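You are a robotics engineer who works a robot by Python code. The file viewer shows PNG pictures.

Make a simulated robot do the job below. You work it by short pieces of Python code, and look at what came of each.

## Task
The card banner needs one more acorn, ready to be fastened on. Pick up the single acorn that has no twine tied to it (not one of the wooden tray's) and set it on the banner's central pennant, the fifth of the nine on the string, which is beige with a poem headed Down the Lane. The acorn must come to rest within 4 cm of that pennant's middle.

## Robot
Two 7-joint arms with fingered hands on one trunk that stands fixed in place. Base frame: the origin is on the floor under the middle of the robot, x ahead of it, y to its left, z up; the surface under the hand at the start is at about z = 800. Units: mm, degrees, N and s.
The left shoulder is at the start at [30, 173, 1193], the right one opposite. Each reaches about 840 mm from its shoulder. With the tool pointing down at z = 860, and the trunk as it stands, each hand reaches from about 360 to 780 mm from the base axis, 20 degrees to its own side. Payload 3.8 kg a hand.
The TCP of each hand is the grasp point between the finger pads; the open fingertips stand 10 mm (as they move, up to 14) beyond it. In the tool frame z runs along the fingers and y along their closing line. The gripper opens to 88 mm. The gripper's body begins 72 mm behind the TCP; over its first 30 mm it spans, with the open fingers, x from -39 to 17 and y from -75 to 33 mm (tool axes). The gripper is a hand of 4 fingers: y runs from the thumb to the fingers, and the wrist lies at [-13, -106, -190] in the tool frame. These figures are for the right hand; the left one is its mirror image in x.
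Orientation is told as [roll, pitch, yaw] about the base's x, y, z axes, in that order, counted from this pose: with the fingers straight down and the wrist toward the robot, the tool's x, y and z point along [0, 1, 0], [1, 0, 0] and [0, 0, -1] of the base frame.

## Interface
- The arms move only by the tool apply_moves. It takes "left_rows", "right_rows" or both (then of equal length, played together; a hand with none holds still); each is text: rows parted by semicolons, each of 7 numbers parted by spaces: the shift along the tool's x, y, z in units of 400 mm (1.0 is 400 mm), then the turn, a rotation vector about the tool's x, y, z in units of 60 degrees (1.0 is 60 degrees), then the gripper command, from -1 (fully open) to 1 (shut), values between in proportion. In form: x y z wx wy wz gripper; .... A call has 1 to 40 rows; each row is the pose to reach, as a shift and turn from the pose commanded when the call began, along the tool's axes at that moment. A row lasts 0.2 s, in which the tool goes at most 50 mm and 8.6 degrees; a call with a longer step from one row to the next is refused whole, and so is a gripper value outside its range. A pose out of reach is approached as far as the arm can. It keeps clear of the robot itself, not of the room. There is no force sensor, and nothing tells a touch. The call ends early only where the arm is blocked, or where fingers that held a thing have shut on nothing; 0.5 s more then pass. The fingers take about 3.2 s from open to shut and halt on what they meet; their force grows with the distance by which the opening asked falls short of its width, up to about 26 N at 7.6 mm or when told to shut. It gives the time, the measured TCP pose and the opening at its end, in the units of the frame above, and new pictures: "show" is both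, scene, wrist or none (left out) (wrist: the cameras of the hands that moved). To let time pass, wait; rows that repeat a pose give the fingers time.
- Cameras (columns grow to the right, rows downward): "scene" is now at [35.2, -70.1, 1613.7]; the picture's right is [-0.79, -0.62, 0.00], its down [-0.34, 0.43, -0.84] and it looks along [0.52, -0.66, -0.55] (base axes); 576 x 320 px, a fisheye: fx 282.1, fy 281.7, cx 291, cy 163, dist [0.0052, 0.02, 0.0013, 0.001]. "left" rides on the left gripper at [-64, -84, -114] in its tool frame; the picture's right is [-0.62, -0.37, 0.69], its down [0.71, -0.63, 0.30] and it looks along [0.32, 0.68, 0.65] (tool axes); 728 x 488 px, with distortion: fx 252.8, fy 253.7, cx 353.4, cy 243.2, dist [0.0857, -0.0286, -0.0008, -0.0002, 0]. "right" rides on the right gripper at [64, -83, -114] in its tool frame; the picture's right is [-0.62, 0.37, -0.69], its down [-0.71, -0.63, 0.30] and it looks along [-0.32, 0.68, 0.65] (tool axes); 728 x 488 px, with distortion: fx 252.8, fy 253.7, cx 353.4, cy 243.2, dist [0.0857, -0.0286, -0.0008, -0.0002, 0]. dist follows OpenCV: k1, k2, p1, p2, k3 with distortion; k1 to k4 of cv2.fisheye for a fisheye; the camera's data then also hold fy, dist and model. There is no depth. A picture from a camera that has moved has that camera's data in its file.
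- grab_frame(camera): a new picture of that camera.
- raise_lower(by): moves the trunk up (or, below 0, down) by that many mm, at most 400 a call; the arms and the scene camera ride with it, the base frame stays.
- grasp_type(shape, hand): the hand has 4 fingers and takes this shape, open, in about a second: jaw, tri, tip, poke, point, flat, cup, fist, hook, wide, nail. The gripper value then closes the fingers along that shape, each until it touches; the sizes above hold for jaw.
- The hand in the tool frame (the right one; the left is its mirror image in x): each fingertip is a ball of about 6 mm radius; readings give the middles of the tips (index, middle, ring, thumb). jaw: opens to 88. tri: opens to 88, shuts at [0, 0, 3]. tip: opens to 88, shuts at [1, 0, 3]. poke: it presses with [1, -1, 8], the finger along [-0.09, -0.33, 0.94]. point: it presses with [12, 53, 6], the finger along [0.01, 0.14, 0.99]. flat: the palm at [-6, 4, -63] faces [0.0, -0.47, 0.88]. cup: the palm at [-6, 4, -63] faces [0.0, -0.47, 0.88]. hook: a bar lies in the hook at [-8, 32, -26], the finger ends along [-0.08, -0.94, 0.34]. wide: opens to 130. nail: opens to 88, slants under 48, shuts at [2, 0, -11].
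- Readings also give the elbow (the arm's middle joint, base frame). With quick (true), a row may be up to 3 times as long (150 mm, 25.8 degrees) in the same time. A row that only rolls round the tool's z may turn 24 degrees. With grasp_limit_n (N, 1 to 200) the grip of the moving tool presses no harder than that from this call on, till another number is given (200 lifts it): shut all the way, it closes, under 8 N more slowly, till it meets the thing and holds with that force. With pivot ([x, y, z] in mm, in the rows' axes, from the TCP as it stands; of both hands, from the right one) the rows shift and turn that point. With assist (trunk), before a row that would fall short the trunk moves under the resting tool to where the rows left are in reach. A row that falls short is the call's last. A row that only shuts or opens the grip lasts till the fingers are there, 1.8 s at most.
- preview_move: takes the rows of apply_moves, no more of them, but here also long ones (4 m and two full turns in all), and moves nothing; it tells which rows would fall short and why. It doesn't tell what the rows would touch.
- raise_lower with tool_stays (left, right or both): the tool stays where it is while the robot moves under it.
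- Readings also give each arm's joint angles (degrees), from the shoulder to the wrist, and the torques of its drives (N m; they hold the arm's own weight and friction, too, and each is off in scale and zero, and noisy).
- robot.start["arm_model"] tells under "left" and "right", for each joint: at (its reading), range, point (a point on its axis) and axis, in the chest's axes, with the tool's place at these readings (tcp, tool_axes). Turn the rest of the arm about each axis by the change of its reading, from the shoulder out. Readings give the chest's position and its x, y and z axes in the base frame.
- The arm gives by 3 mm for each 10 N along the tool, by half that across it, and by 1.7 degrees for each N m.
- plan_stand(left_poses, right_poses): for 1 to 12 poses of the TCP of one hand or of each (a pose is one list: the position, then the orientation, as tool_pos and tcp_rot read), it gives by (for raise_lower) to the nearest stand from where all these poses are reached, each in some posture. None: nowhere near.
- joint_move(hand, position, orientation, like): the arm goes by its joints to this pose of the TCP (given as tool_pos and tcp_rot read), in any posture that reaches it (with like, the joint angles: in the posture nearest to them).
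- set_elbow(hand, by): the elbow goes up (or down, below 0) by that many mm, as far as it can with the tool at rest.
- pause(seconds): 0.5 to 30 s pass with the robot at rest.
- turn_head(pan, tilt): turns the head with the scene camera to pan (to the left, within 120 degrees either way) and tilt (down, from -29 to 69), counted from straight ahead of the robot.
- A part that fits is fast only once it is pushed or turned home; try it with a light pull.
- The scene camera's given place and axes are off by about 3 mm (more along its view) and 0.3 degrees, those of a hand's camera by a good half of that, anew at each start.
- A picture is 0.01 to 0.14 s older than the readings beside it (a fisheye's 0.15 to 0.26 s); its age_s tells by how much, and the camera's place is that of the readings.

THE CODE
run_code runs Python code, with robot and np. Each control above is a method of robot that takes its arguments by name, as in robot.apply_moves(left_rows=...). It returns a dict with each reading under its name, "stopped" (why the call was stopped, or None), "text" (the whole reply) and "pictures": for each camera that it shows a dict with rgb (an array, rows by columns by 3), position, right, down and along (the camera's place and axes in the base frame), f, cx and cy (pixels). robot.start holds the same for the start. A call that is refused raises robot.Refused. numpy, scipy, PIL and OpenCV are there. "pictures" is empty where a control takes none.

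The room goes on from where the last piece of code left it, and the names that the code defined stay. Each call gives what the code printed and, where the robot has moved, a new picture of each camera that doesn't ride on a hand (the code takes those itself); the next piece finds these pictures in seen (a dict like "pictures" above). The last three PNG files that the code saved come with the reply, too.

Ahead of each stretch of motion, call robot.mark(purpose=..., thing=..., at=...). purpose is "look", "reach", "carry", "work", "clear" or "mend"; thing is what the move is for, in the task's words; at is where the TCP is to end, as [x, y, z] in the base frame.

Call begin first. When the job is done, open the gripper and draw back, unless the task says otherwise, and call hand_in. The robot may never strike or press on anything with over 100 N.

Request:
begin()

```text
The code runs in /workdir/runs/start0.
clock: 0.0
left_tool_pos: [499.1, -5.8, 1082.4]
left_tcp_rot: [0.0, 0.0, 0.0]
left_grip_width: 87.5
left_shape: jaw
left_fingertips: [[-4.4, 49.1, 1.6], [9.0, 50.3, 2.7], [23.4, 49.9, 0.5], [-0.9, -50.1, 0.9]]
left_joint angles: [-28.9, 34.5, -2.7, 111.6, 99.4, -30.1, -88.2]
left_joint torques: [-3.82, -10.24, 1.77, -4.6, -0.19, -0.17, -0.05]
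left_elbow: [215.5, 162.3, 1459.2]
right_tool_pos: [37.2, -544.9, 998.4]
right_tcp_rot: [0.0, 0.0, 0.1]
right_grip_width: 87.4
right_shape: jaw
right_fingertips: [[4.4, 48.9, 2.3], [-9.0, 50.5, 3.1], [-22.4, 50.5, 0.2], [0.0, -50.4, 1.0]]
right_joint angles: [96.7, 17.3, -9.9, 114.4, -124.4, -57.0, 31.7]
right_joint torques: [-0.23, -8.22, -2.06, -1.9, 0.34, -0.35, -0.13]
right_elbow: [5.9, -392.8, 1426.6]
trunk travel left (down, up): [-199.0, 391.0]
chest position: [0.4, -0.6, 1192.6]
chest axes: [[1.0, -0.0004, -0.0002], [0.0004, 1.0, 0.0002], [0.0002, -0.0002, 1.0]]
head pan, tilt: [-51.8, 33.3]
at 0 s; pictures: scene
```

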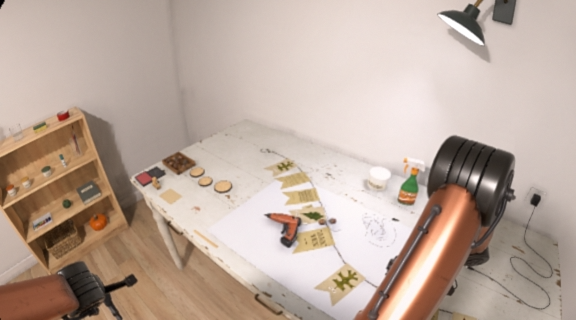

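```python
from PIL import Image
import cv2
print(robot.start.keys())
def save(p,name,s=2,crop=None):
    a=p['rgb']
    im=Image.fromarray(a)
    if crop: im=im.crop(crop)
    im=im.resize((int(im.width*s),int(im.height*s)),Image.LANCZOS); im.save(name)
sc=robot.grab_frame(camera='scene')
print(sc.keys()); print(sc['text'])
S0=sc['pictures']['scene']
print({k:v for k,v in S0.items() if k!='rgb'})
save(S0,'s0.png',5,(200,120,460,320))
R0=robot.grab_frame(camera='right')['pictures']['right']
print({k:v for k,v in R0.items() if k!='rgb'})
save(R0,'r0.png',2)
L0=robot.grab_frame(camera='left')['pictures']['left']
save(L0,'l0.png',1)
print(robot.start['arm_model'])
```

```text
dict_keys(['stopped', 'text', 'clock', 'left_tool_pos', 'left_tcp_rot', 'left_grip_width', 'left_shape', 'left_fingertips', 'left_joint angles', 'left_joint torques', 'left_elbow', 'right_tool_pos', 'right_tcp_rot', 'right_grip_width', 'right_shape', 'right_fingertips', 'right_joint angles', 'right_joint torques', 'right_elbow', 'trunk travel left (down, up)', 'chest position', 'chest axes', 'head pan, tilt', 'pictures', 'arm_model'])
dict_keys(['stopped', 'text', 'taken', 'pictures'])
taken
{'position': array([  35.2,  -70.1, 1613.7]), 'right': array([-0.7861, -0.6181,  0.    ]), 'down': array([-0.3398,  0.4322, -0.8353]), 'along': array([ 0.5162, -0.6567, -0.5498]), 'f': 282.1, 'cx': 291.0, 'cy': 163.0, 'fy': 281.7, 'dist': array([0.0052, 0.02  , 0.0013, 0.001 ]), 'model': 'fisheye', 'age_s': 0.183}
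{'position': array([ -45.5, -480.4, 1113.6]), 'right': array([ 0.3683, -0.6202,  0.6926]), 'down': array([-0.631 , -0.7139, -0.3037]), 'along': array([ 0.6828, -0.3251, -0.6544]), 'f': 252.8, 'cx': 353.4, 'cy': 243.2, 'fy': 253.7, 'dist': array([ 0.0857, -0.0286, -0.0008, -0.0002,  0.    ]), 'model': 'radial', 'age_s': 0.037}
{'left': {'at': [-28.93, 34.52, -2.67, 111.62, 99.38, -30.12, -88.22], 'range': [[-129.0, 129.0], [-84.0, 118.0], [-147.0, 147.0], [2.0, 147.0], [-164.0, 164.0], [-115.0, 115.0], [-172.0, 172.0]], 'point': [[29.8, 119.4, -148.3], [29.8, 173.6, 0.2], [77.8, 176.1, 84.2], [216.0, 162.9, 265.6], [290.5, 109.0, 222.2], [393.3, 7.5, 80.6], [435.4, 7.4, 24.7]], 'axis': [[-0.0001, 0.343, 0.9393], [0.4839, 0.8221, -0.3002], [-0.4958, -0.0251, -0.8681], [0.4497, 0.8477, -0.2814], [-0.5081, 0.5019, 0.7], [-0.7981, 0.0313, -0.6017], [-0.602, 0.0004, 0.7985]], 'slides': [False, False, False, False, False, False, False], 'tcp': [499.2, -5.2, -109.2], 'tool_axes': [[0.0004, 1.0, -0.0001], [1.0, -0.0004, 0.0002], [0.0002, -0.0001, -1.0]]}, 'right': {'at': [96.7, 17.29, -9.91, 114.38, -124.4, -56.96, 31.74], 'range': [[-129.0, 129.0], [-84.0, 118.0], [-147.0, 147.0], [2.0, 147.0], [-164.0, 164.0], [-115.0, 115.0], [-172.0, 172.0]], 'point': [[29.8, -119.1, -148.3], [29.8, -173.3, 0.3], [26.5, -231.7, 77.3], [8.6, -395.1, 236.0], [-19.6, -467.7, 170.8], [-68.4, -557.0, -4.1], [-26.2, -557.0, -60.0]], 'axis': [[0.0001, 0.3428, -0.9394], [0.9932, -0.1096, -0.0398], [-0.0348, -0.6045, 0.7959], [0.9592, -0.2437, -0.1432], [-0.2412, -0.4412, -0.8644], [-0.4202, 0.8503, -0.3169], [0.6019, -0.0002, -0.7986]], 'slides': [False, False, False, False, False, False, False], 'tcp': [37.6, -544.5, -193.9], 'tool_axes': [[-0.0001, 1.0, -0.0003], [1.0, 0.0001, 0.0001], [0.0001, -0.0003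, -1.0]]}}
at 0 s; pictures: s0.png, r0.png, l0.png
```

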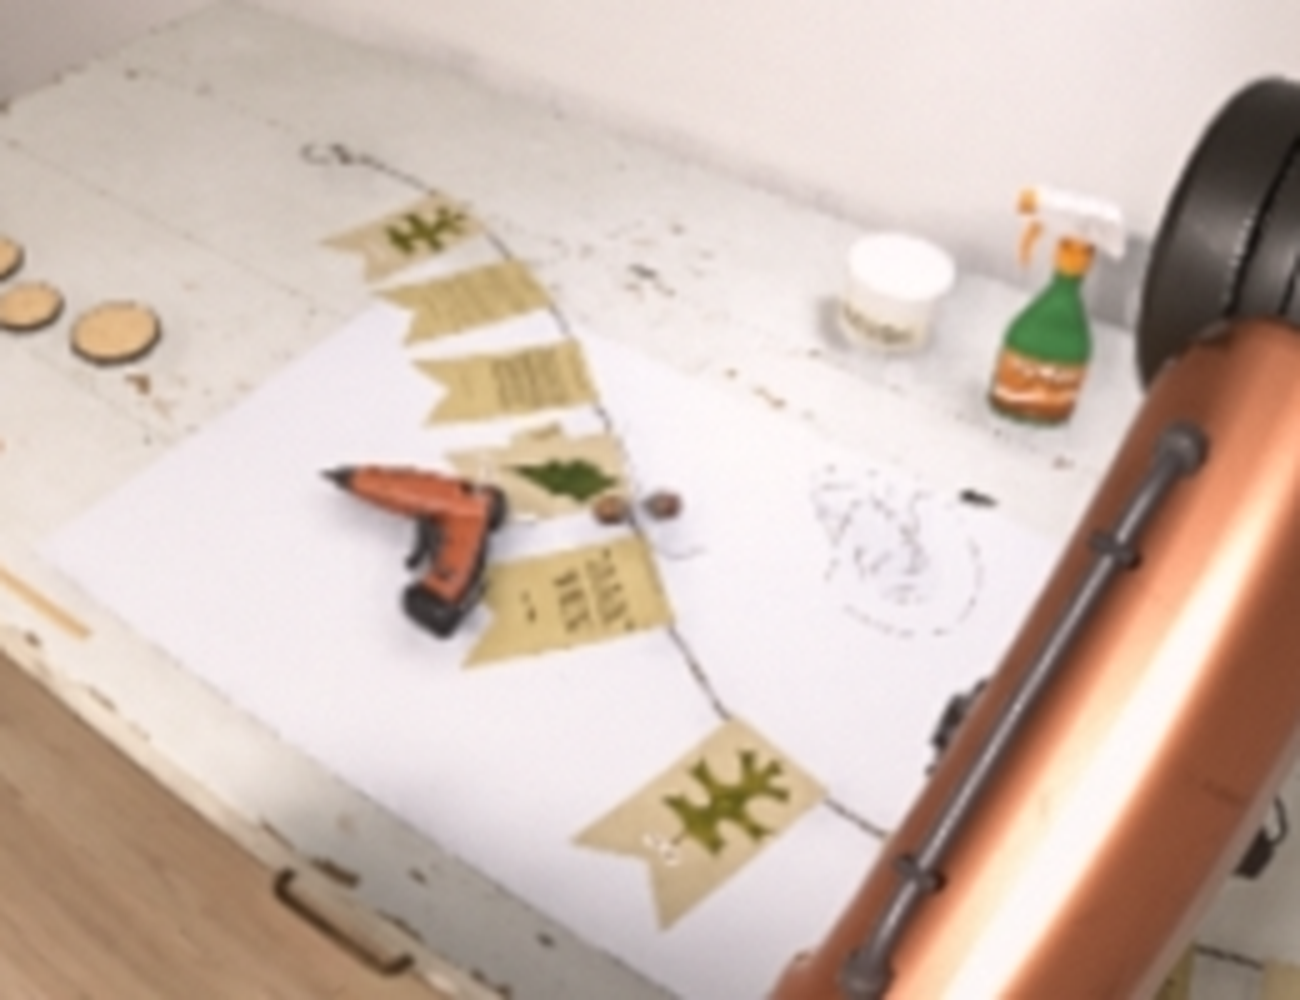

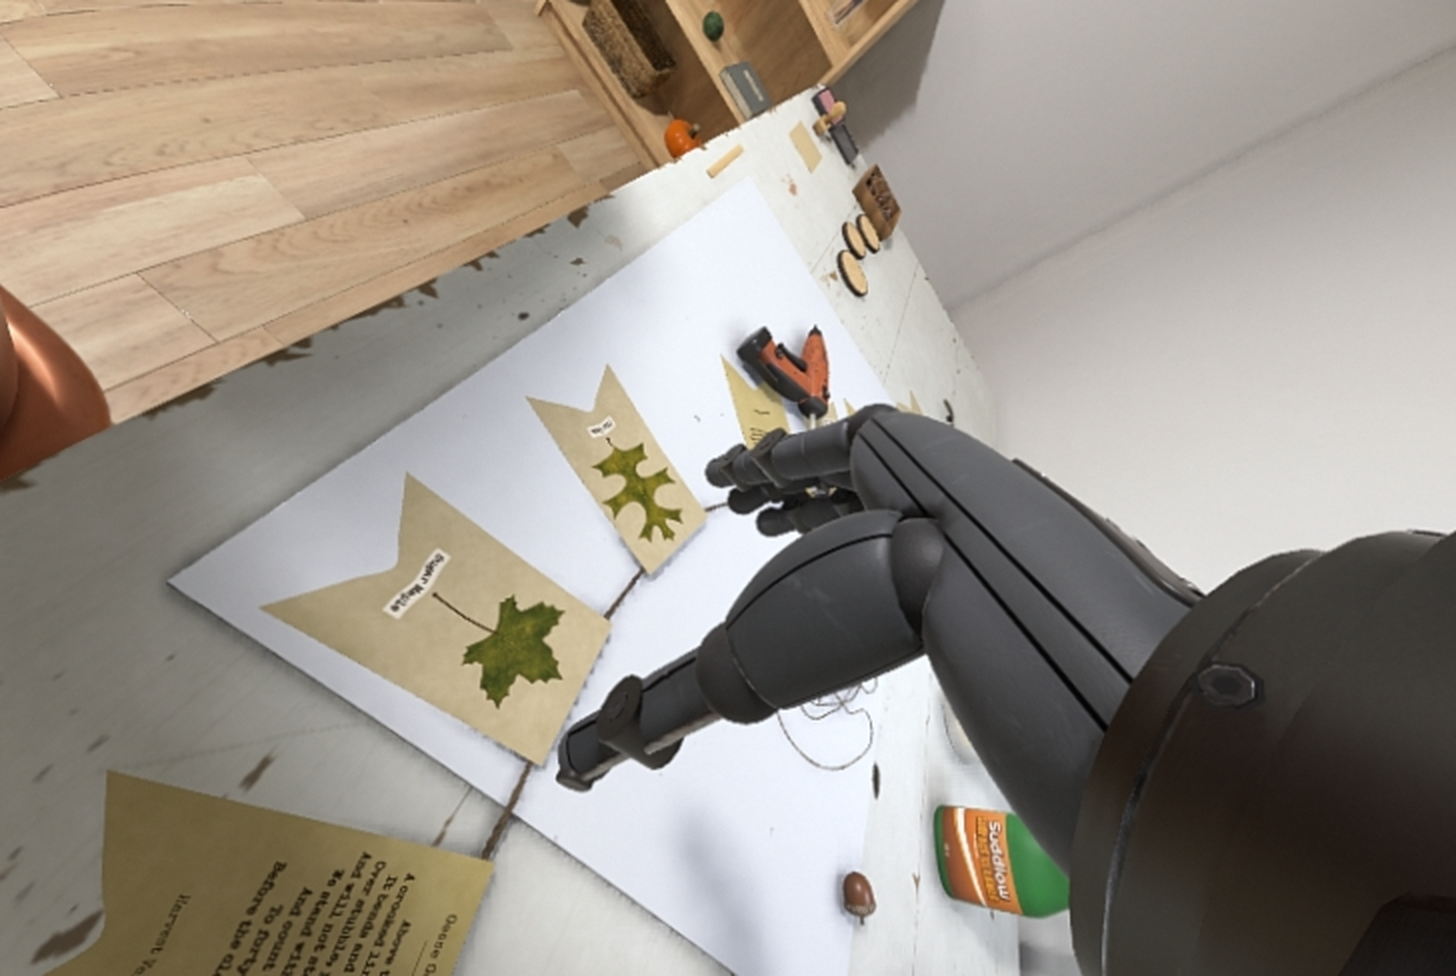

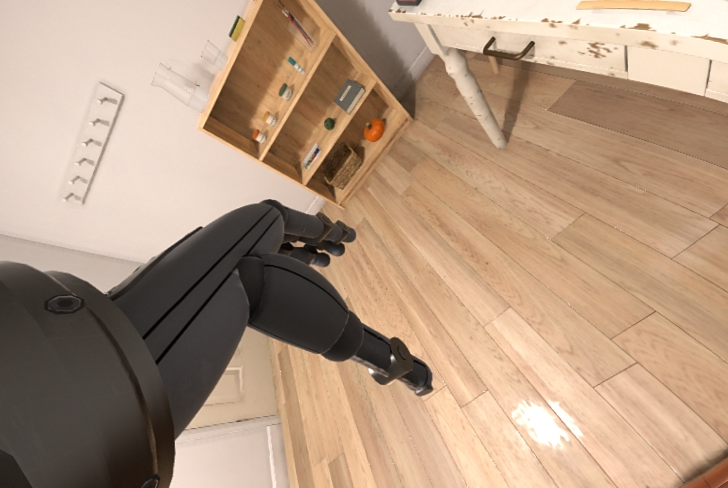

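```python
def ray(p,u,v):
    K=np.array([[p['f'],0,p['cx']],[0,p['fy'],p['cy']],[0,0,1.]])
    pt=np.array([[[u,v]]],float)
    if p['model']=='fisheye': n=cv2.fisheye.undistortPoints(pt,K,np.array(p['dist']))[0,0]
    else: n=cv2.undistortPointsIter(pt,K,np.array(p['dist']),None,None,(3,100,1e-9))[0,0]
    d=n[0]*np.array(p['right'])+n[1]*np.array(p['down'])+np.array(p['along'])
    return np.array(p['position'],float),d/np.linalg.norm(d)
def hit(p,u,v,z=800):
    o,d=ray(p,u,v); return o+d*(z-o[2])/d[2]
def proj(p,X):
    K=np.array([[p['f'],0,p['cx']],[0,p['fy'],p['cy']],[0,0,1.]])
    X=np.atleast_2d(X).astype(float)-p['position']
    c=np.stack([X@p['right'],X@p['down'],X@p['along']],1)
    if p['model']=='fisheye': return cv2.fisheye.projectPoints(c[None],np.zeros(3),np.zeros(3),K,np.array(p['dist']))[0][0]
    return cv2.projectPoints(c,np.zeros(3),np.zeros(3),K,np.array(p['dist']))[0][:,0]
def tri(obs):
    A=np.zeros((3,3));b=np.zeros(3)
    rs=[ray(*o) for o in obs]
    for o,d in rs:
        M=np.eye(3)-np.outer(d,d);A+=M;b+=M@o
    X=np.linalg.solve(A,b)
    return X,[np.linalg.norm(np.cross(X-o,d)) for o,d in rs]
np.set_printoptions(precision=1,suppress=True)
def s5(u,v): return (200+(u+.5)/5-.5,120+(v+.5)/5-.5)
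for n,(u,v) in dict(p1=(410,235),p2=(470,298),p3=(520,380),p4=(550,480),p5=(580,595),p6=(720,810),a1=(610,510),a2=(662,505),p5a=(643,535),p5b=(676,622),p5c=(463,668),p6a=(735,714),p6b=(830,795),p6c=(662,932),p6d=(570,840),gun1=(440,630),gun2=(490,500),gun3=(325,475),bottle=(1030,410),tub=(885,335),p9=(1280,980)).items():
    print(n,hit(S0,*s5(u,v)))
def r2(u,v): return ((u+.5)/2-.5,(v+.5)/2-.5)
for n,(u,v) in dict(acorn=(858,893),p6a=(707,514),p6b=(648,575),p6c=(527,397),p6d=(609,364),p7=(470,630),p8=(300,900),p5c=(722,354),bottle=(950,850)).items():
    print(n,hit(R0,*r2(u,v)))
for a,b in [((735,714),(707,514)),((830,795),(648,575)),((662,932),(527,397)),((570,840),(609,364)),((463,668),(722,354))]:
    print(tri([(S0,*s5(*a)),(R0,*r2(*b))]))
save(R0,'r0a.png',8,(380,400,480,488))
save(S0,'s0a.png',12,(270,190,360,270))
save(S0,'s0b.png',5,(376,160,576,320))
```

```text
p1 [ 816.4 -985.6  800. ]
p2 [ 701.2 -937.7  800. ]
p3 [ 590.3 -867.7  800. ]
p4 [ 494.4 -778.5  800. ]
p5 [ 402.6 -688.7  800. ]
p6 [ 214.9 -583.2  800. ]
a1 [ 435.3 -779.3  800. ]
a2 [ 404.4 -809.6  800. ]
p5a [ 398.6 -771.6  800. ]
p5b [ 329.1 -709.2  800. ]
p5c [ 429.1 -578.3  800. ]
p6a [ 248.5 -659.9  800. ]
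p6b [ 158.3 -636.6  800. ]
p6c [ 195.8 -481.6  800. ]
p6d [ 282.9 -504.7  800. ]
gun1 [ 464.9 -596.4  800. ]
gun2 [ 519.4 -729.4  800. ]
gun3 [ 644.3 -667.7  800. ]
bottle [  188.8 -1113.1   800. ]
tub [  349.4 -1133.6   800. ]
p9 [-178.4 -663.   800. ]
acorn [  92.6 -958.1  800. ]
p6a [ 257.8 -650.   800. ]
p6b [ 165.7 -630.1  800. ]
p6c [ 200.7 -473.7  800. ]
p6d [ 289.3 -495.4  800. ]
p7 [  55.3 -550.9  800. ]
p8 [ -63.7 -569.7  800. ]
p5c [ 438.8 -569.2  800. ]
bottle [  196.1 -1114.4   800. ]
(array([ 242.8, -643.5,  817.8]), [np.float64(2.8939866917712576), np.float64(2.8939866917713175)])
(array([ 155.2, -623.4,  816.8]), [np.float64(1.2699209786295393), np.float64(1.2699209786294527)])
(array([ 192.7, -474.7,  811.6]), [np.float64(1.1696565753859405), np.float64(1.1696565753861647)])
(array([ 277.9, -496.2,  812.5]), [np.float64(1.889575835229388), np.float64(1.8895758352293586)])
(array([ 421.7, -567.7,  812.8]), [np.float64(2.275565732918141), np.float64(2.27556573291794)])
at 0 s; pictures: r0a.png, s0a.png, s0b.png
```

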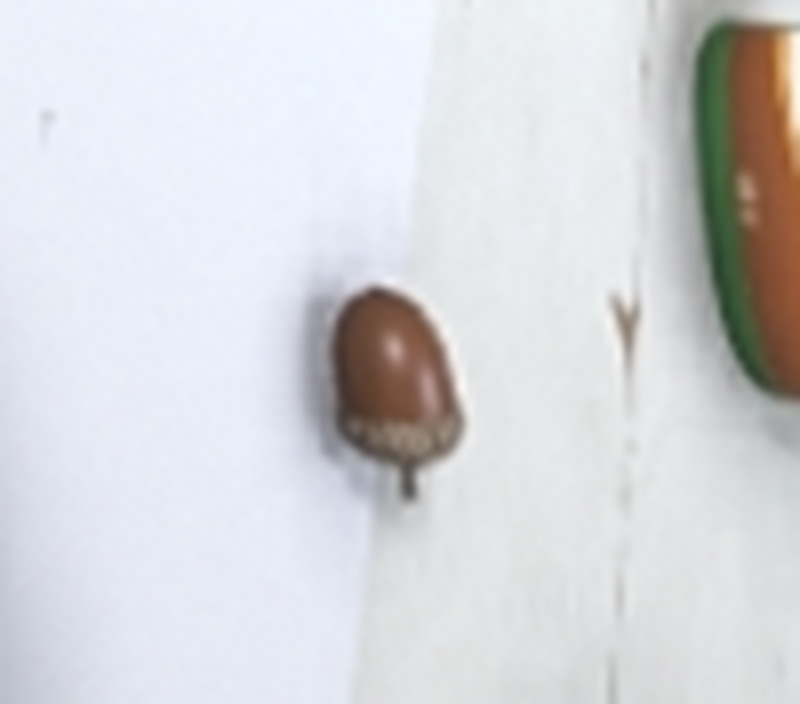

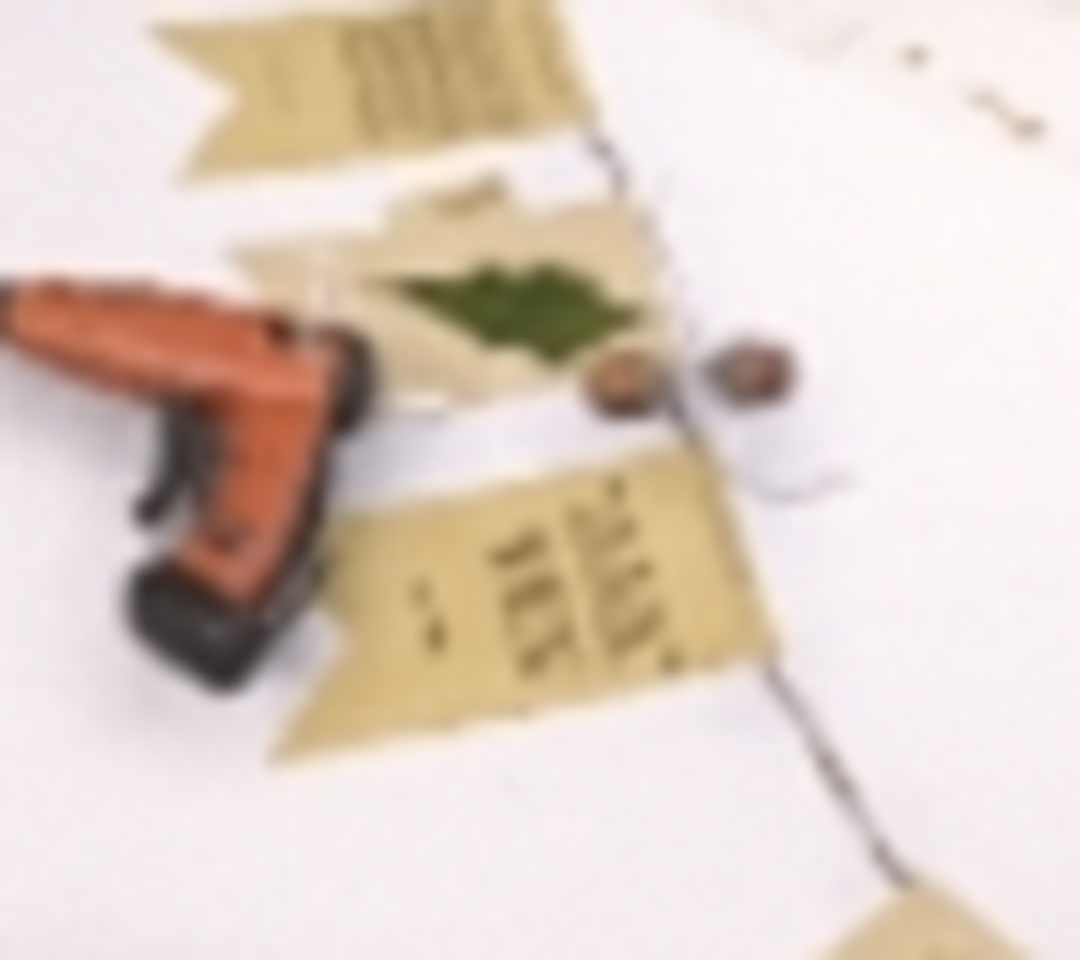

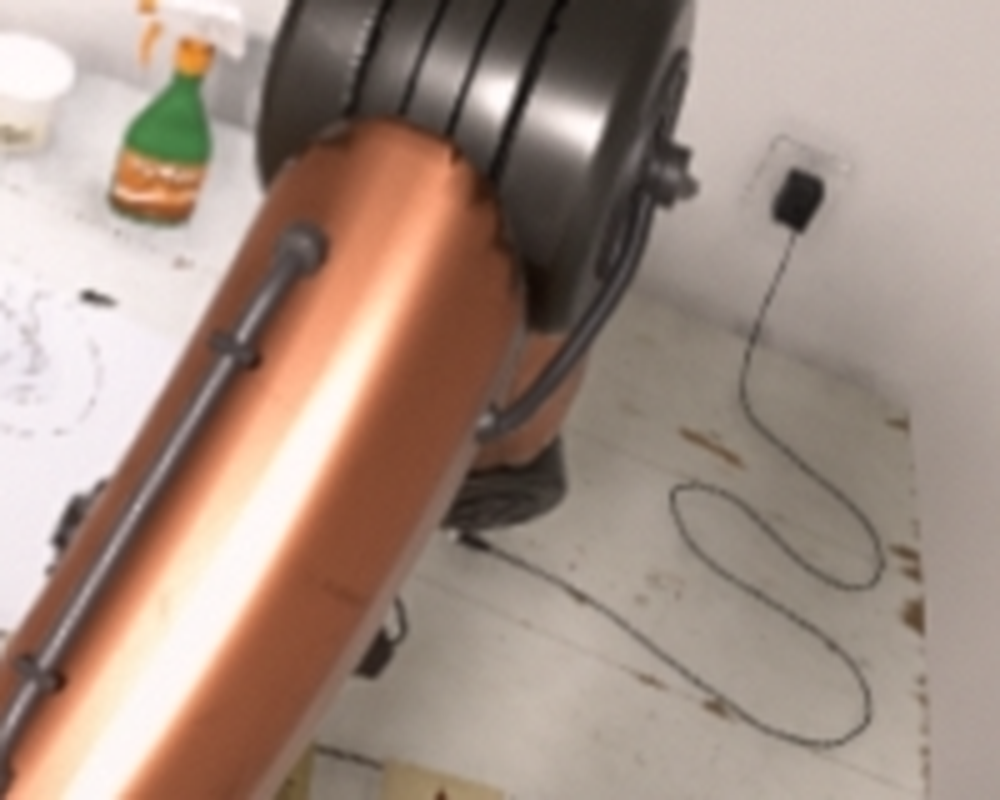

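```python
def r8(u,v): return (380+(u+.5)/8-.5,400+(v+.5)/8-.5)
for z in (812,824):
    for n,(u,v) in dict(tip=(377,288),capend=(405,465),stem=(410,500),l=(335,375),r=(452,365),c=(394,378)).items():
        print(z,n,hit(R0,*r8(u,v),z))
for poses in ([[87,-930,820,0,0,-90],[87,-930,900,0,0,-90],[397,-680,820,0,0,-60],[397,-680,900,0,0,-60]],[[87,-950,820,0,0,-90],[87,-950,920,0,0,-90],[397,-680,820,0,0,-60]]):
    r=robot.plan_stand(right_poses=poses); print(r['text'])
```

```text
812 tip [  98.2 -930.3  812. ]
812 capend [  75.1 -947.6  812. ]
812 stem [  70.7 -950.7  812. ]
812 l [  79.  -920.3  812. ]
812 r [  97.2 -960.2  812. ]
812 c [  86.7 -940.2  812. ]
824 tip [  92.5 -912.4  824. ]
824 capend [  70.3 -929.   824. ]
824 stem [  66. -932.  824.]
824 l [  74.1 -902.8  824. ]
824 r [  91.5 -941.1  824. ]
824 c [  81.4 -921.9  824. ]
by: None
by: None
at 0 s; pictures: scene
```

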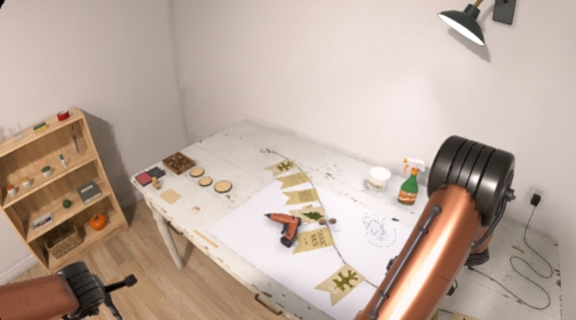

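```python
from scipy.spatial.transform import Rotation as Ro, Slerp
RB=np.array([[0,1,0],[1,0,0],[0,0,-1.]])
def rpy2R(r): return Ro.from_euler('xyz',r,degrees=True).as_matrix()@RB
def R2rpy(R): return Ro.from_matrix(R@RB.T).as_euler('xyz',degrees=True)
am=robot.start['arm_model']['right']
def fk(q):
    R=np.eye(3);t=np.zeros(3);pts=[]
    for i in range(7):
        p=np.array(am['point'][i]);a=np.array(am['axis'][i]);pts.append(R@p+t)
        Ri=Ro.from_rotvec(a/np.linalg.norm(a)*np.radians(q[i]-am['at'][i])).as_matrix()
        t=R@(p-Ri@p)+t;R=R@Ri
    return R@np.array(am['tcp'])+t,R@np.array(am['tool_axes']).T,pts
for e in (2,10,20,30,40,50):
    q=list(am['at']);q[3]=e;_,_,p=fk(q);print(e,np.linalg.norm(p[5]-p[1]))
A=np.array([82,-925,826.])
for yaw in (-58,-70,-90):
  for roll in (0,-15,-25,-35,-45):
    s=''
    for pitch in (0,-5,-10,-15,-20,-25):
        R=rpy2R([roll,pitch,yaw]);w=A+R@np.array([-13,-106,-190])
        sh=np.array([30,-173.5,max(w[2],1000)])
        r=robot.plan_stand(right_poses=[list(A)+[roll,pitch,yaw]])
        s+=f" | {pitch}: {np.linalg.norm(w-sh):.0f} {r['text']}"
    print(yaw,roll,s)
```

```text
2 621.0835246100635
10 623.7672021679215
20 622.8548889275421
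30 617.20976828458
40 606.8750116225982
50 591.9296751266727
-58 0  | 0: 669 by: None | -5: 655 by: None | -10: 643 by: None | -15: 631 by: None | -20: 621 by: None | -25: 613 by: None
-58 -15  | 0: 643 by: None | -5: 629 by: None | -10: 616 by: None | -15: 605 by: None | -20: 594 by: None | -25: 586 by: None
-58 -25  | 0: 628 by: None | -5: 614 by: None | -10: 602 by: None | -15: 591 by: None | -20: 581 by: None | -25: 573 by: -100.0
-58 -35  | 0: 615 by: None | -5: 602 by: None | -10: 591 by: None | -15: 581 by: None | -20: 573 by: -100.0 | -25: 566 by: -100.0
-58 -45  | 0: 605 by: None | -5: 594 by: None | -10: 585 by: None | -15: 576 by: None | -20: 570 by: -100.0 | -25: 564 by: -100.0
-70 0  | 0: 656 by: None | -5: 641 by: None | -10: 627 by: None | -15: 614 by: None | -20: 602 by: None | -25: 592 by: None
-70 -15  | 0: 641 by: None | -5: 626 by: None | -10: 612 by: None | -15: 599 by: None | -20: 587 by: None | -25: 577 by: -100.0
-70 -25  | 0: 634 by: None | -5: 619 by: None | -10: 605 by: None | -15: 593 by: None | -20: 582 by: None | -25: 573 by: -100.0
-70 -35  | 0: 628 by: None | -5: 614 by: None | -10: 602 by: None | -15: 591 by: None | -20: 582 by: None | -25: 574 by: None
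-70 -45  | 0: 624 by: None | -5: 613 by: None | -10: 603 by: None | -15: 594 by: None | -20: 586 by: None | -25: 580 by: None
-90 0  | 0: 647 by: None | -5: 631 by: None | -10: 615 by: None | -15: 601 by: None | -20: 589 by: None | -25: 578 by: None
-90 -15  | 0: 652 by: None | -5: 636 by: None | -10: 621 by: None | -15: 608 by: None | -20: 596 by: None | -25: 585 by: None
-90 -25  | 0: 657 by: None | -5: 642 by: None | -10: 628 by: None | -15: 616 by: None | -20: 605 by: None | -25: 596 by: None
-90 -35  | 0: 663 by: None | -5: 650 by: None | -10: 638 by: None | -15: 627 by: None | -20: 617 by: None | -25: 610 by: None
-90 -45  | 0: 670 by: None | -5: 659 by: None | -10: 649 by: None | -15: 640 by: None | -20: 633 by: None | -25: 627 by: None
at 0 s; pictures: scene
```

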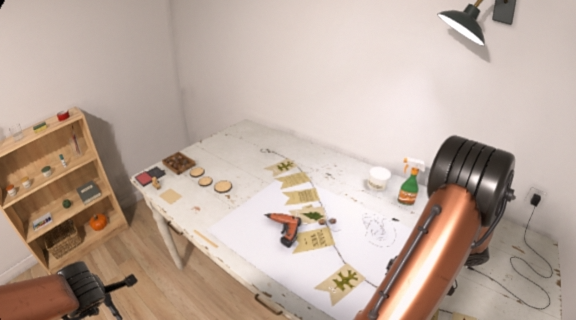

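```python
cur_p=np.array(robot.start['right_tool_pos'],float);cur_R=rpy2R(robot.start['right_tcp_rot'])
def row(p,R,g,p0=None,R0_=None):
    p0=cur_p if p0 is None else p0; Q=cur_R if R0_ is None else R0_
    d=Q.T@(np.array(p)-p0)/400; w=np.degrees(Ro.from_matrix(Q.T@R).as_rotvec())/60
    return ' '.join(f'{x:.5f}' for x in [*d,*w,g])
for rpy in ([0,-15,-90],[0,-20,-90],[-15,-15,-58],[-25,-10,-58],[-25,-5,-58],[-35,-5,-58],[-25,-15,-58],[-20,-15,-70],[-35,-10,-58]):
    r=robot.preview_move(right_rows=row(A+[0,60,260],rpy2R(rpy),-1)+';'+row(A+[0,0,180],rpy2R(rpy),-1))
    print(rpy,r['text'])
print(r.keys())
```

```text
[0, -15, -90] every row is in reach
right fingertips at the last pose, as now bent (base frame): [[87.0, -973.0, 1017.0], [73.0, -974.0, 1016.0], [59.0, -973.0, 1019.0], [82.0, -877.0, 992.0]]
[0, -20, -90] every row is in reach
right fingertips at the last pose, as now bent (base frame): [[87.0, -972.0, 1021.0], [73.0, -973.0, 1020.0], [59.0, -972.0, 1023.0], [82.0, -878.0, 988.0]]
[-15, -15, -58] every row is in reach
right fingertips at the last pose, as now bent (base frame): [[111.0, -963.0, 1016.0], [99.0, -971.0, 1018.0], [88.0, -976.0, 1025.0], [56.0, -884.0, 992.0]]
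[-25, -10, -58] every row is in reach
right fingertips at the last pose, as now bent (base frame): [[111.0, -964.0, 1011.0], [100.0, -971.0, 1016.0], [89.0, -976.0, 1024.0], [56.0, -883.0, 996.0]]
[-25, -5, -58] every row is in reach
right fingertips at the last pose, as now bent (base frame): [[111.0, -965.0, 1006.0], [100.0, -972.0, 1011.0], [90.0, -977.0, 1020.0], [55.0, -883.0, 1001.0]]
[-35, -5, -58] every row is in reach
right fingertips at the last pose, as now bent (base frame): [[110.0, -965.0, 1006.0], [100.0, -972.0, 1013.0], [92.0, -976.0, 1023.0], [55.0, -883.0, 1001.0]]
[-25, -15, -58] every row is in reach
right fingertips at the last pose, as now bent (base frame): [[111.0, -964.0, 1015.0], [99.0, -971.0, 1020.0], [88.0, -975.0, 1028.0], [56.0, -884.0, 992.0]]
[-20, -15, -70] every row is in reach
right fingertips at the last pose, as now bent (base frame): [[102.0, -969.0, 1015.0], [89.0, -973.0, 1019.0], [77.0, -976.0, 1026.0], [65.0, -880.0, 992.0]]
[-35, -10, -58] every row is in reach
right fingertips at the last pose, as now bent (base frame): [[110.0, -965.0, 1010.0], [100.0, -971.0, 1017.0], [91.0, -975.0, 1028.0], [55.0, -883.0, 996.0]]
dict_keys(['stopped', 'text', 'every row is in reach', 'right fingertips at the last pose, as now bent (base frame)', 'pictures'])
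at 0 s; pictures: scene
```

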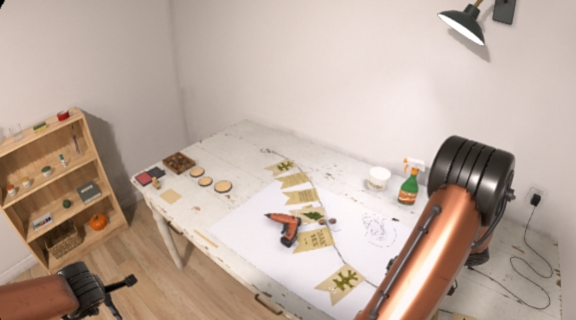

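```python
cur_g=-1.
def brief(r):
    print({k:r.get(k) for k in ['stopped','clock','right_tool_pos','right_tcp_rot','right_grip_width','right_fingertips','right_joint angles','right_elbow','chest position']})
def path_rows(ctrl,R1,g1,n):
    P=np.array([cur_p]+[np.array(c,float) for c in ctrl]);sl=Slerp([0,1],Ro.from_matrix([cur_R,R1]));out=[]
    for i in range(1,n+1):
        s=(1-np.cos(np.pi*i/n))/2;Q=P.copy()
        while len(Q)>1:Q=Q[:-1]*(1-s)+Q[1:]*s
        out.append(row(Q[0],sl(min(s,1)).as_matrix(),cur_g+(g1-cur_g)*s))
    return ';'.join(out)
def go(ctrl,R1,g1,n,**kw):
    global cur_p,cur_R,cur_g
    rows=path_rows(ctrl,R1,g1,n)
    pv=robot.preview_move(right_rows=rows)
    if 'every row is in reach' not in pv['text']:
        print(pv['text']);return None
    r=robot.apply_moves(right_rows=rows,show='both',**kw)
    cur_p=np.array(ctrl[-1],float);cur_R=R1;cur_g=g1
    brief(r);return r
H=[75,-885,1070]
robot.mark(purpose='reach',thing='the single acorn with no twine',at=H)
r=robot.grasp_type(shape='tri',hand='right');brief(r)
RG=rpy2R([-28,-9,-57])
r=go([H],RG,-0.2,14)
R1=r['pictures']['right'];S1=r['pictures']['scene']
save(R1,'r1.png',2);save(S1,'s1.png',4,(276,120,576,320))
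```

```text
{'stopped': None, 'clock': 0.9, 'right_tool_pos': [37.5, -544.9, 998.4], 'right_tcp_rot': [0.0, 0.0, 0.1], 'right_grip_width': 86.3, 'right_fingertips': [[7.3, 48.7, 2.7], [-6.6, 49.9, 4.0], [-20.5, -6.7, -44.5], [0.0, -50.4, 1.0]], 'right_joint angles': [96.7, 17.3, -9.9, 114.4, -124.4, -57.0, 31.7], 'right_elbow': [5.9, -392.8, 1426.6], 'chest position': [0.4, -0.6, 1192.6]}
{'stopped': None, 'clock': 4.1, 'right_tool_pos': [77.2, -886.4, 1069.5], 'right_tcp_rot': [-27.9, -9.2, -57.0], 'right_grip_width': 52.2, 'right_fingertips': [[6.7, 31.5, 3.0], [-7.9, 32.4, 3.0], [-21.5, -6.3, -46.2], [-0.4, -33.1, 1.5]], 'right_joint angles': [70.6, 37.6, -27.5, 65.3, -112.6, -12.3, 89.8], 'right_elbow': [88.4, -458.3, 1339.2], 'chest position': [0.3, -0.6, 1192.1]}
at 4 s; pictures: scene, r1.png, s1.png
```

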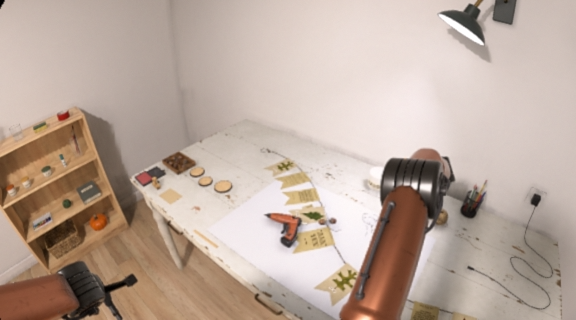

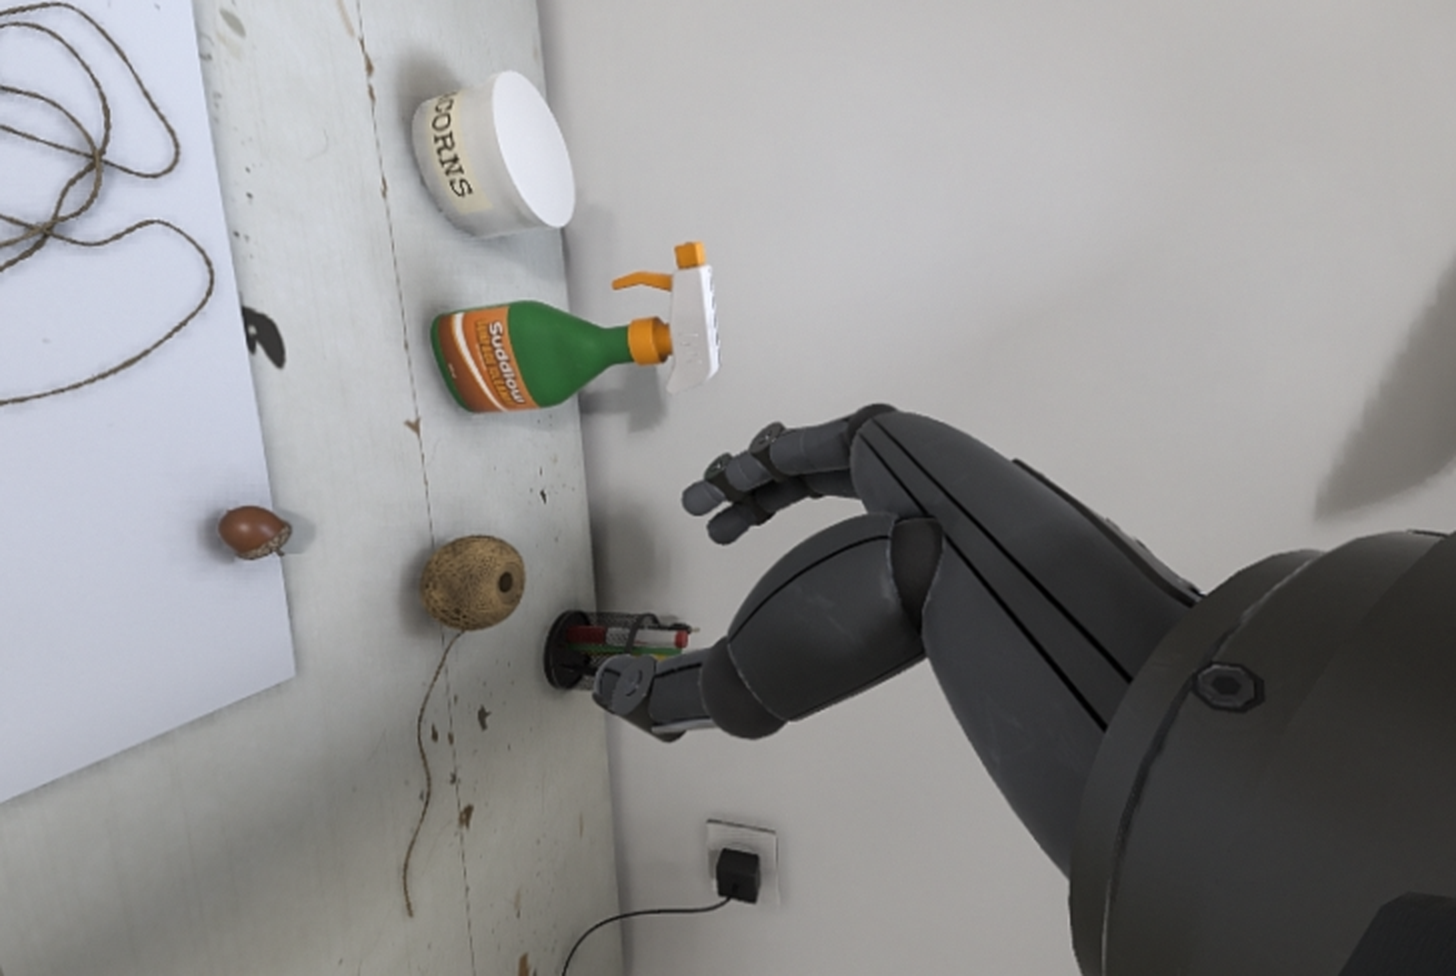

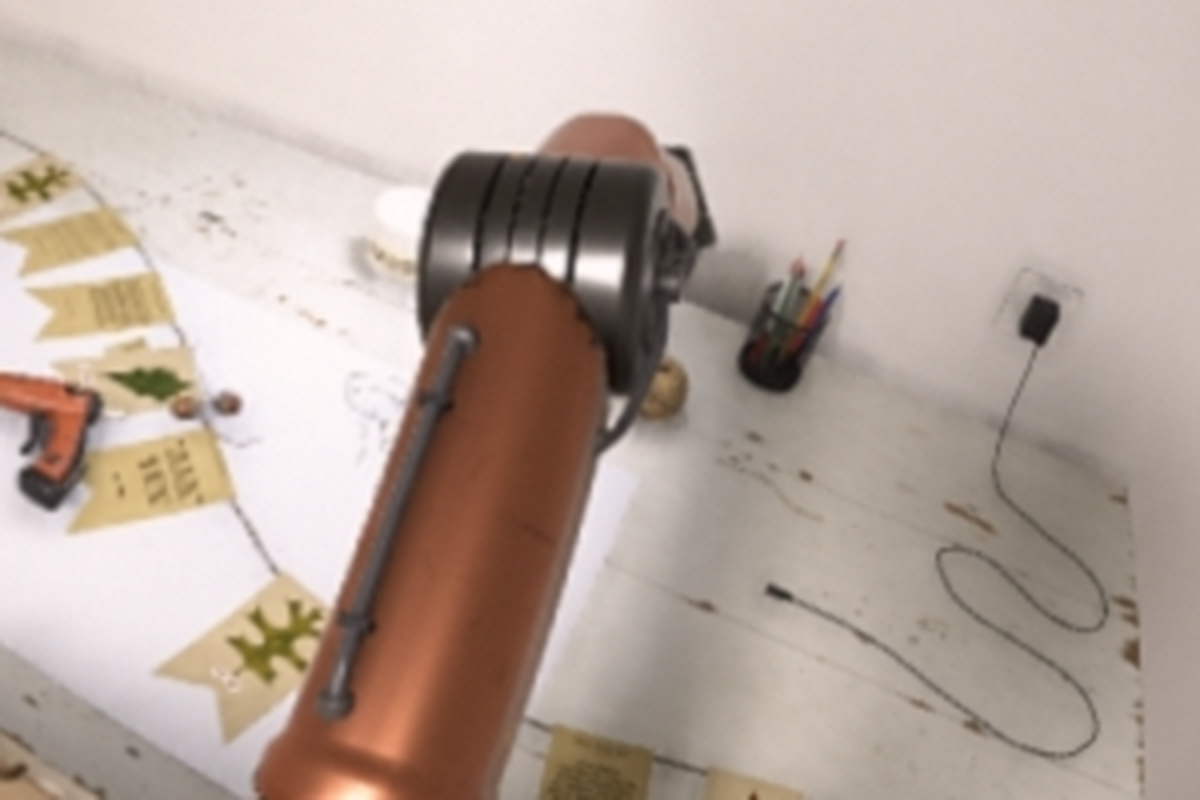

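```python
R1=robot.grab_frame(camera='right')['pictures']['right']
save(R1,'r1a.png',10,(90,230,170,300))
print(tri([(R0,*r8(396,378)),(R1,*r2(254,532))]))
print('Y mark',tri([(R0,*r8(626,325)),(R1,*r2(414,426))]))
print('black mark',tri([(R0,*r2(877,797)),(R1,*r2(281,369))]))
print(R1['position'])
```

```text
(array([  83.9, -930.2,  819. ]), [np.float64(0.059374675792173356), np.float64(0.05937467579203842)])
Y mark (array([  140.3, -1050.2,   799.9]), [np.float64(0.09874679080628454), np.float64(0.09874679080632769)])
black mark (array([ 172. , -964.3,  803.8]), [np.float64(0.8066386533085191), np.float64(0.806638653308353)])
[ 116.5 -745.7 1126.3]
at 4 s; pictures: r1a.png
```

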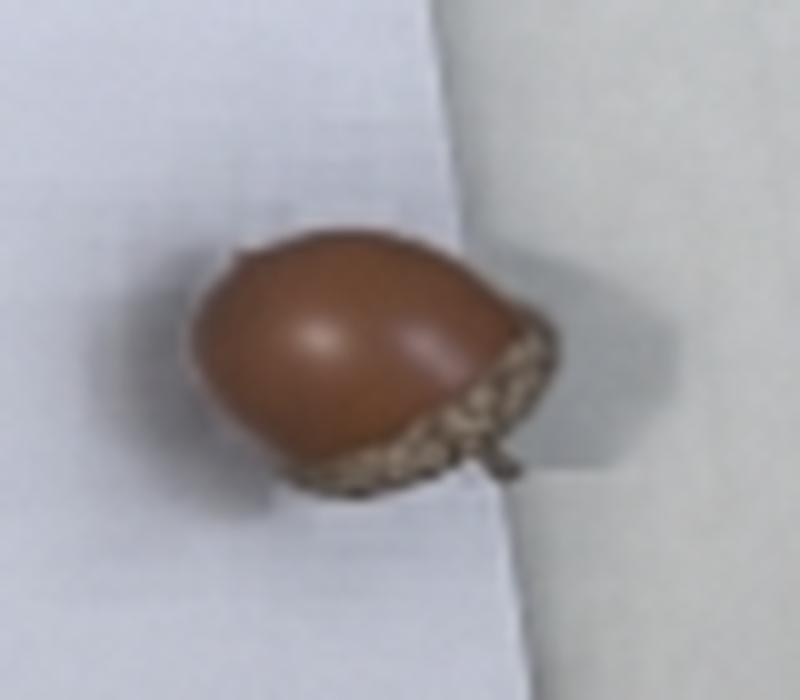

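```python
def r10(u,v): return (90+(u+.5)/10-.5,230+(v+.5)/10-.5)
print('tip',tri([(R0,*r8(377,288)),(R1,*r10(237,255))]))
print('stem',tri([(R0,*r8(410,498)),(R1,*r10(515,474))]))
robot.mark(purpose='reach',thing='the single acorn with no twine',at=[77,-886,885])
r=robot.raise_lower(by=-185);brief(r)
cur_p=np.array(r['right_tool_pos'],float)
R2=robot.grab_frame(camera='right')['pictures']['right']
S2=robot.grab_frame(camera='scene')['pictures']['scene']
save(R2,'r2.png',2)
u,v=proj(R2,[84,-930,819])[0];c2=(int(u)-50,int(v)-45,int(u)+50,int(v)+45);print(c2)
save(R2,'r2a.png',10,c2)
save(S2,'s2.png',8,(240,110,400,250))
```

```text
tip (array([  95.9, -921.8,  817.4]), [np.float64(0.4744503705876834), np.float64(0.47445037058774836)])
stem (array([  69. , -942.7,  817.1]), [np.float64(0.03980246067872406), np.float64(0.03980246067881344)])
{'stopped': None, 'clock': 6.9, 'right_tool_pos': [74.6, -885.3, 886.0], 'right_tcp_rot': [-27.9, -9.2, -57.0], 'right_grip_width': 52.2, 'right_fingertips': [[6.7, 31.5, 3.0], [-7.9, 32.4, 3.0], [-21.5, -6.3, -46.2], [-0.4, -33.1, 1.5]], 'right_joint angles': [70.3, 37.4, -27.8, 65.6, -111.8, -12.3, 89.0], 'right_elbow': [89.6, -455.0, 1157.3], 'chest position': [-0.2, 0.1, 1005.9]}
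(232, 216, 332, 306)
at 7 s; pictures: scene, r2.png, r2a.png, s2.png
```

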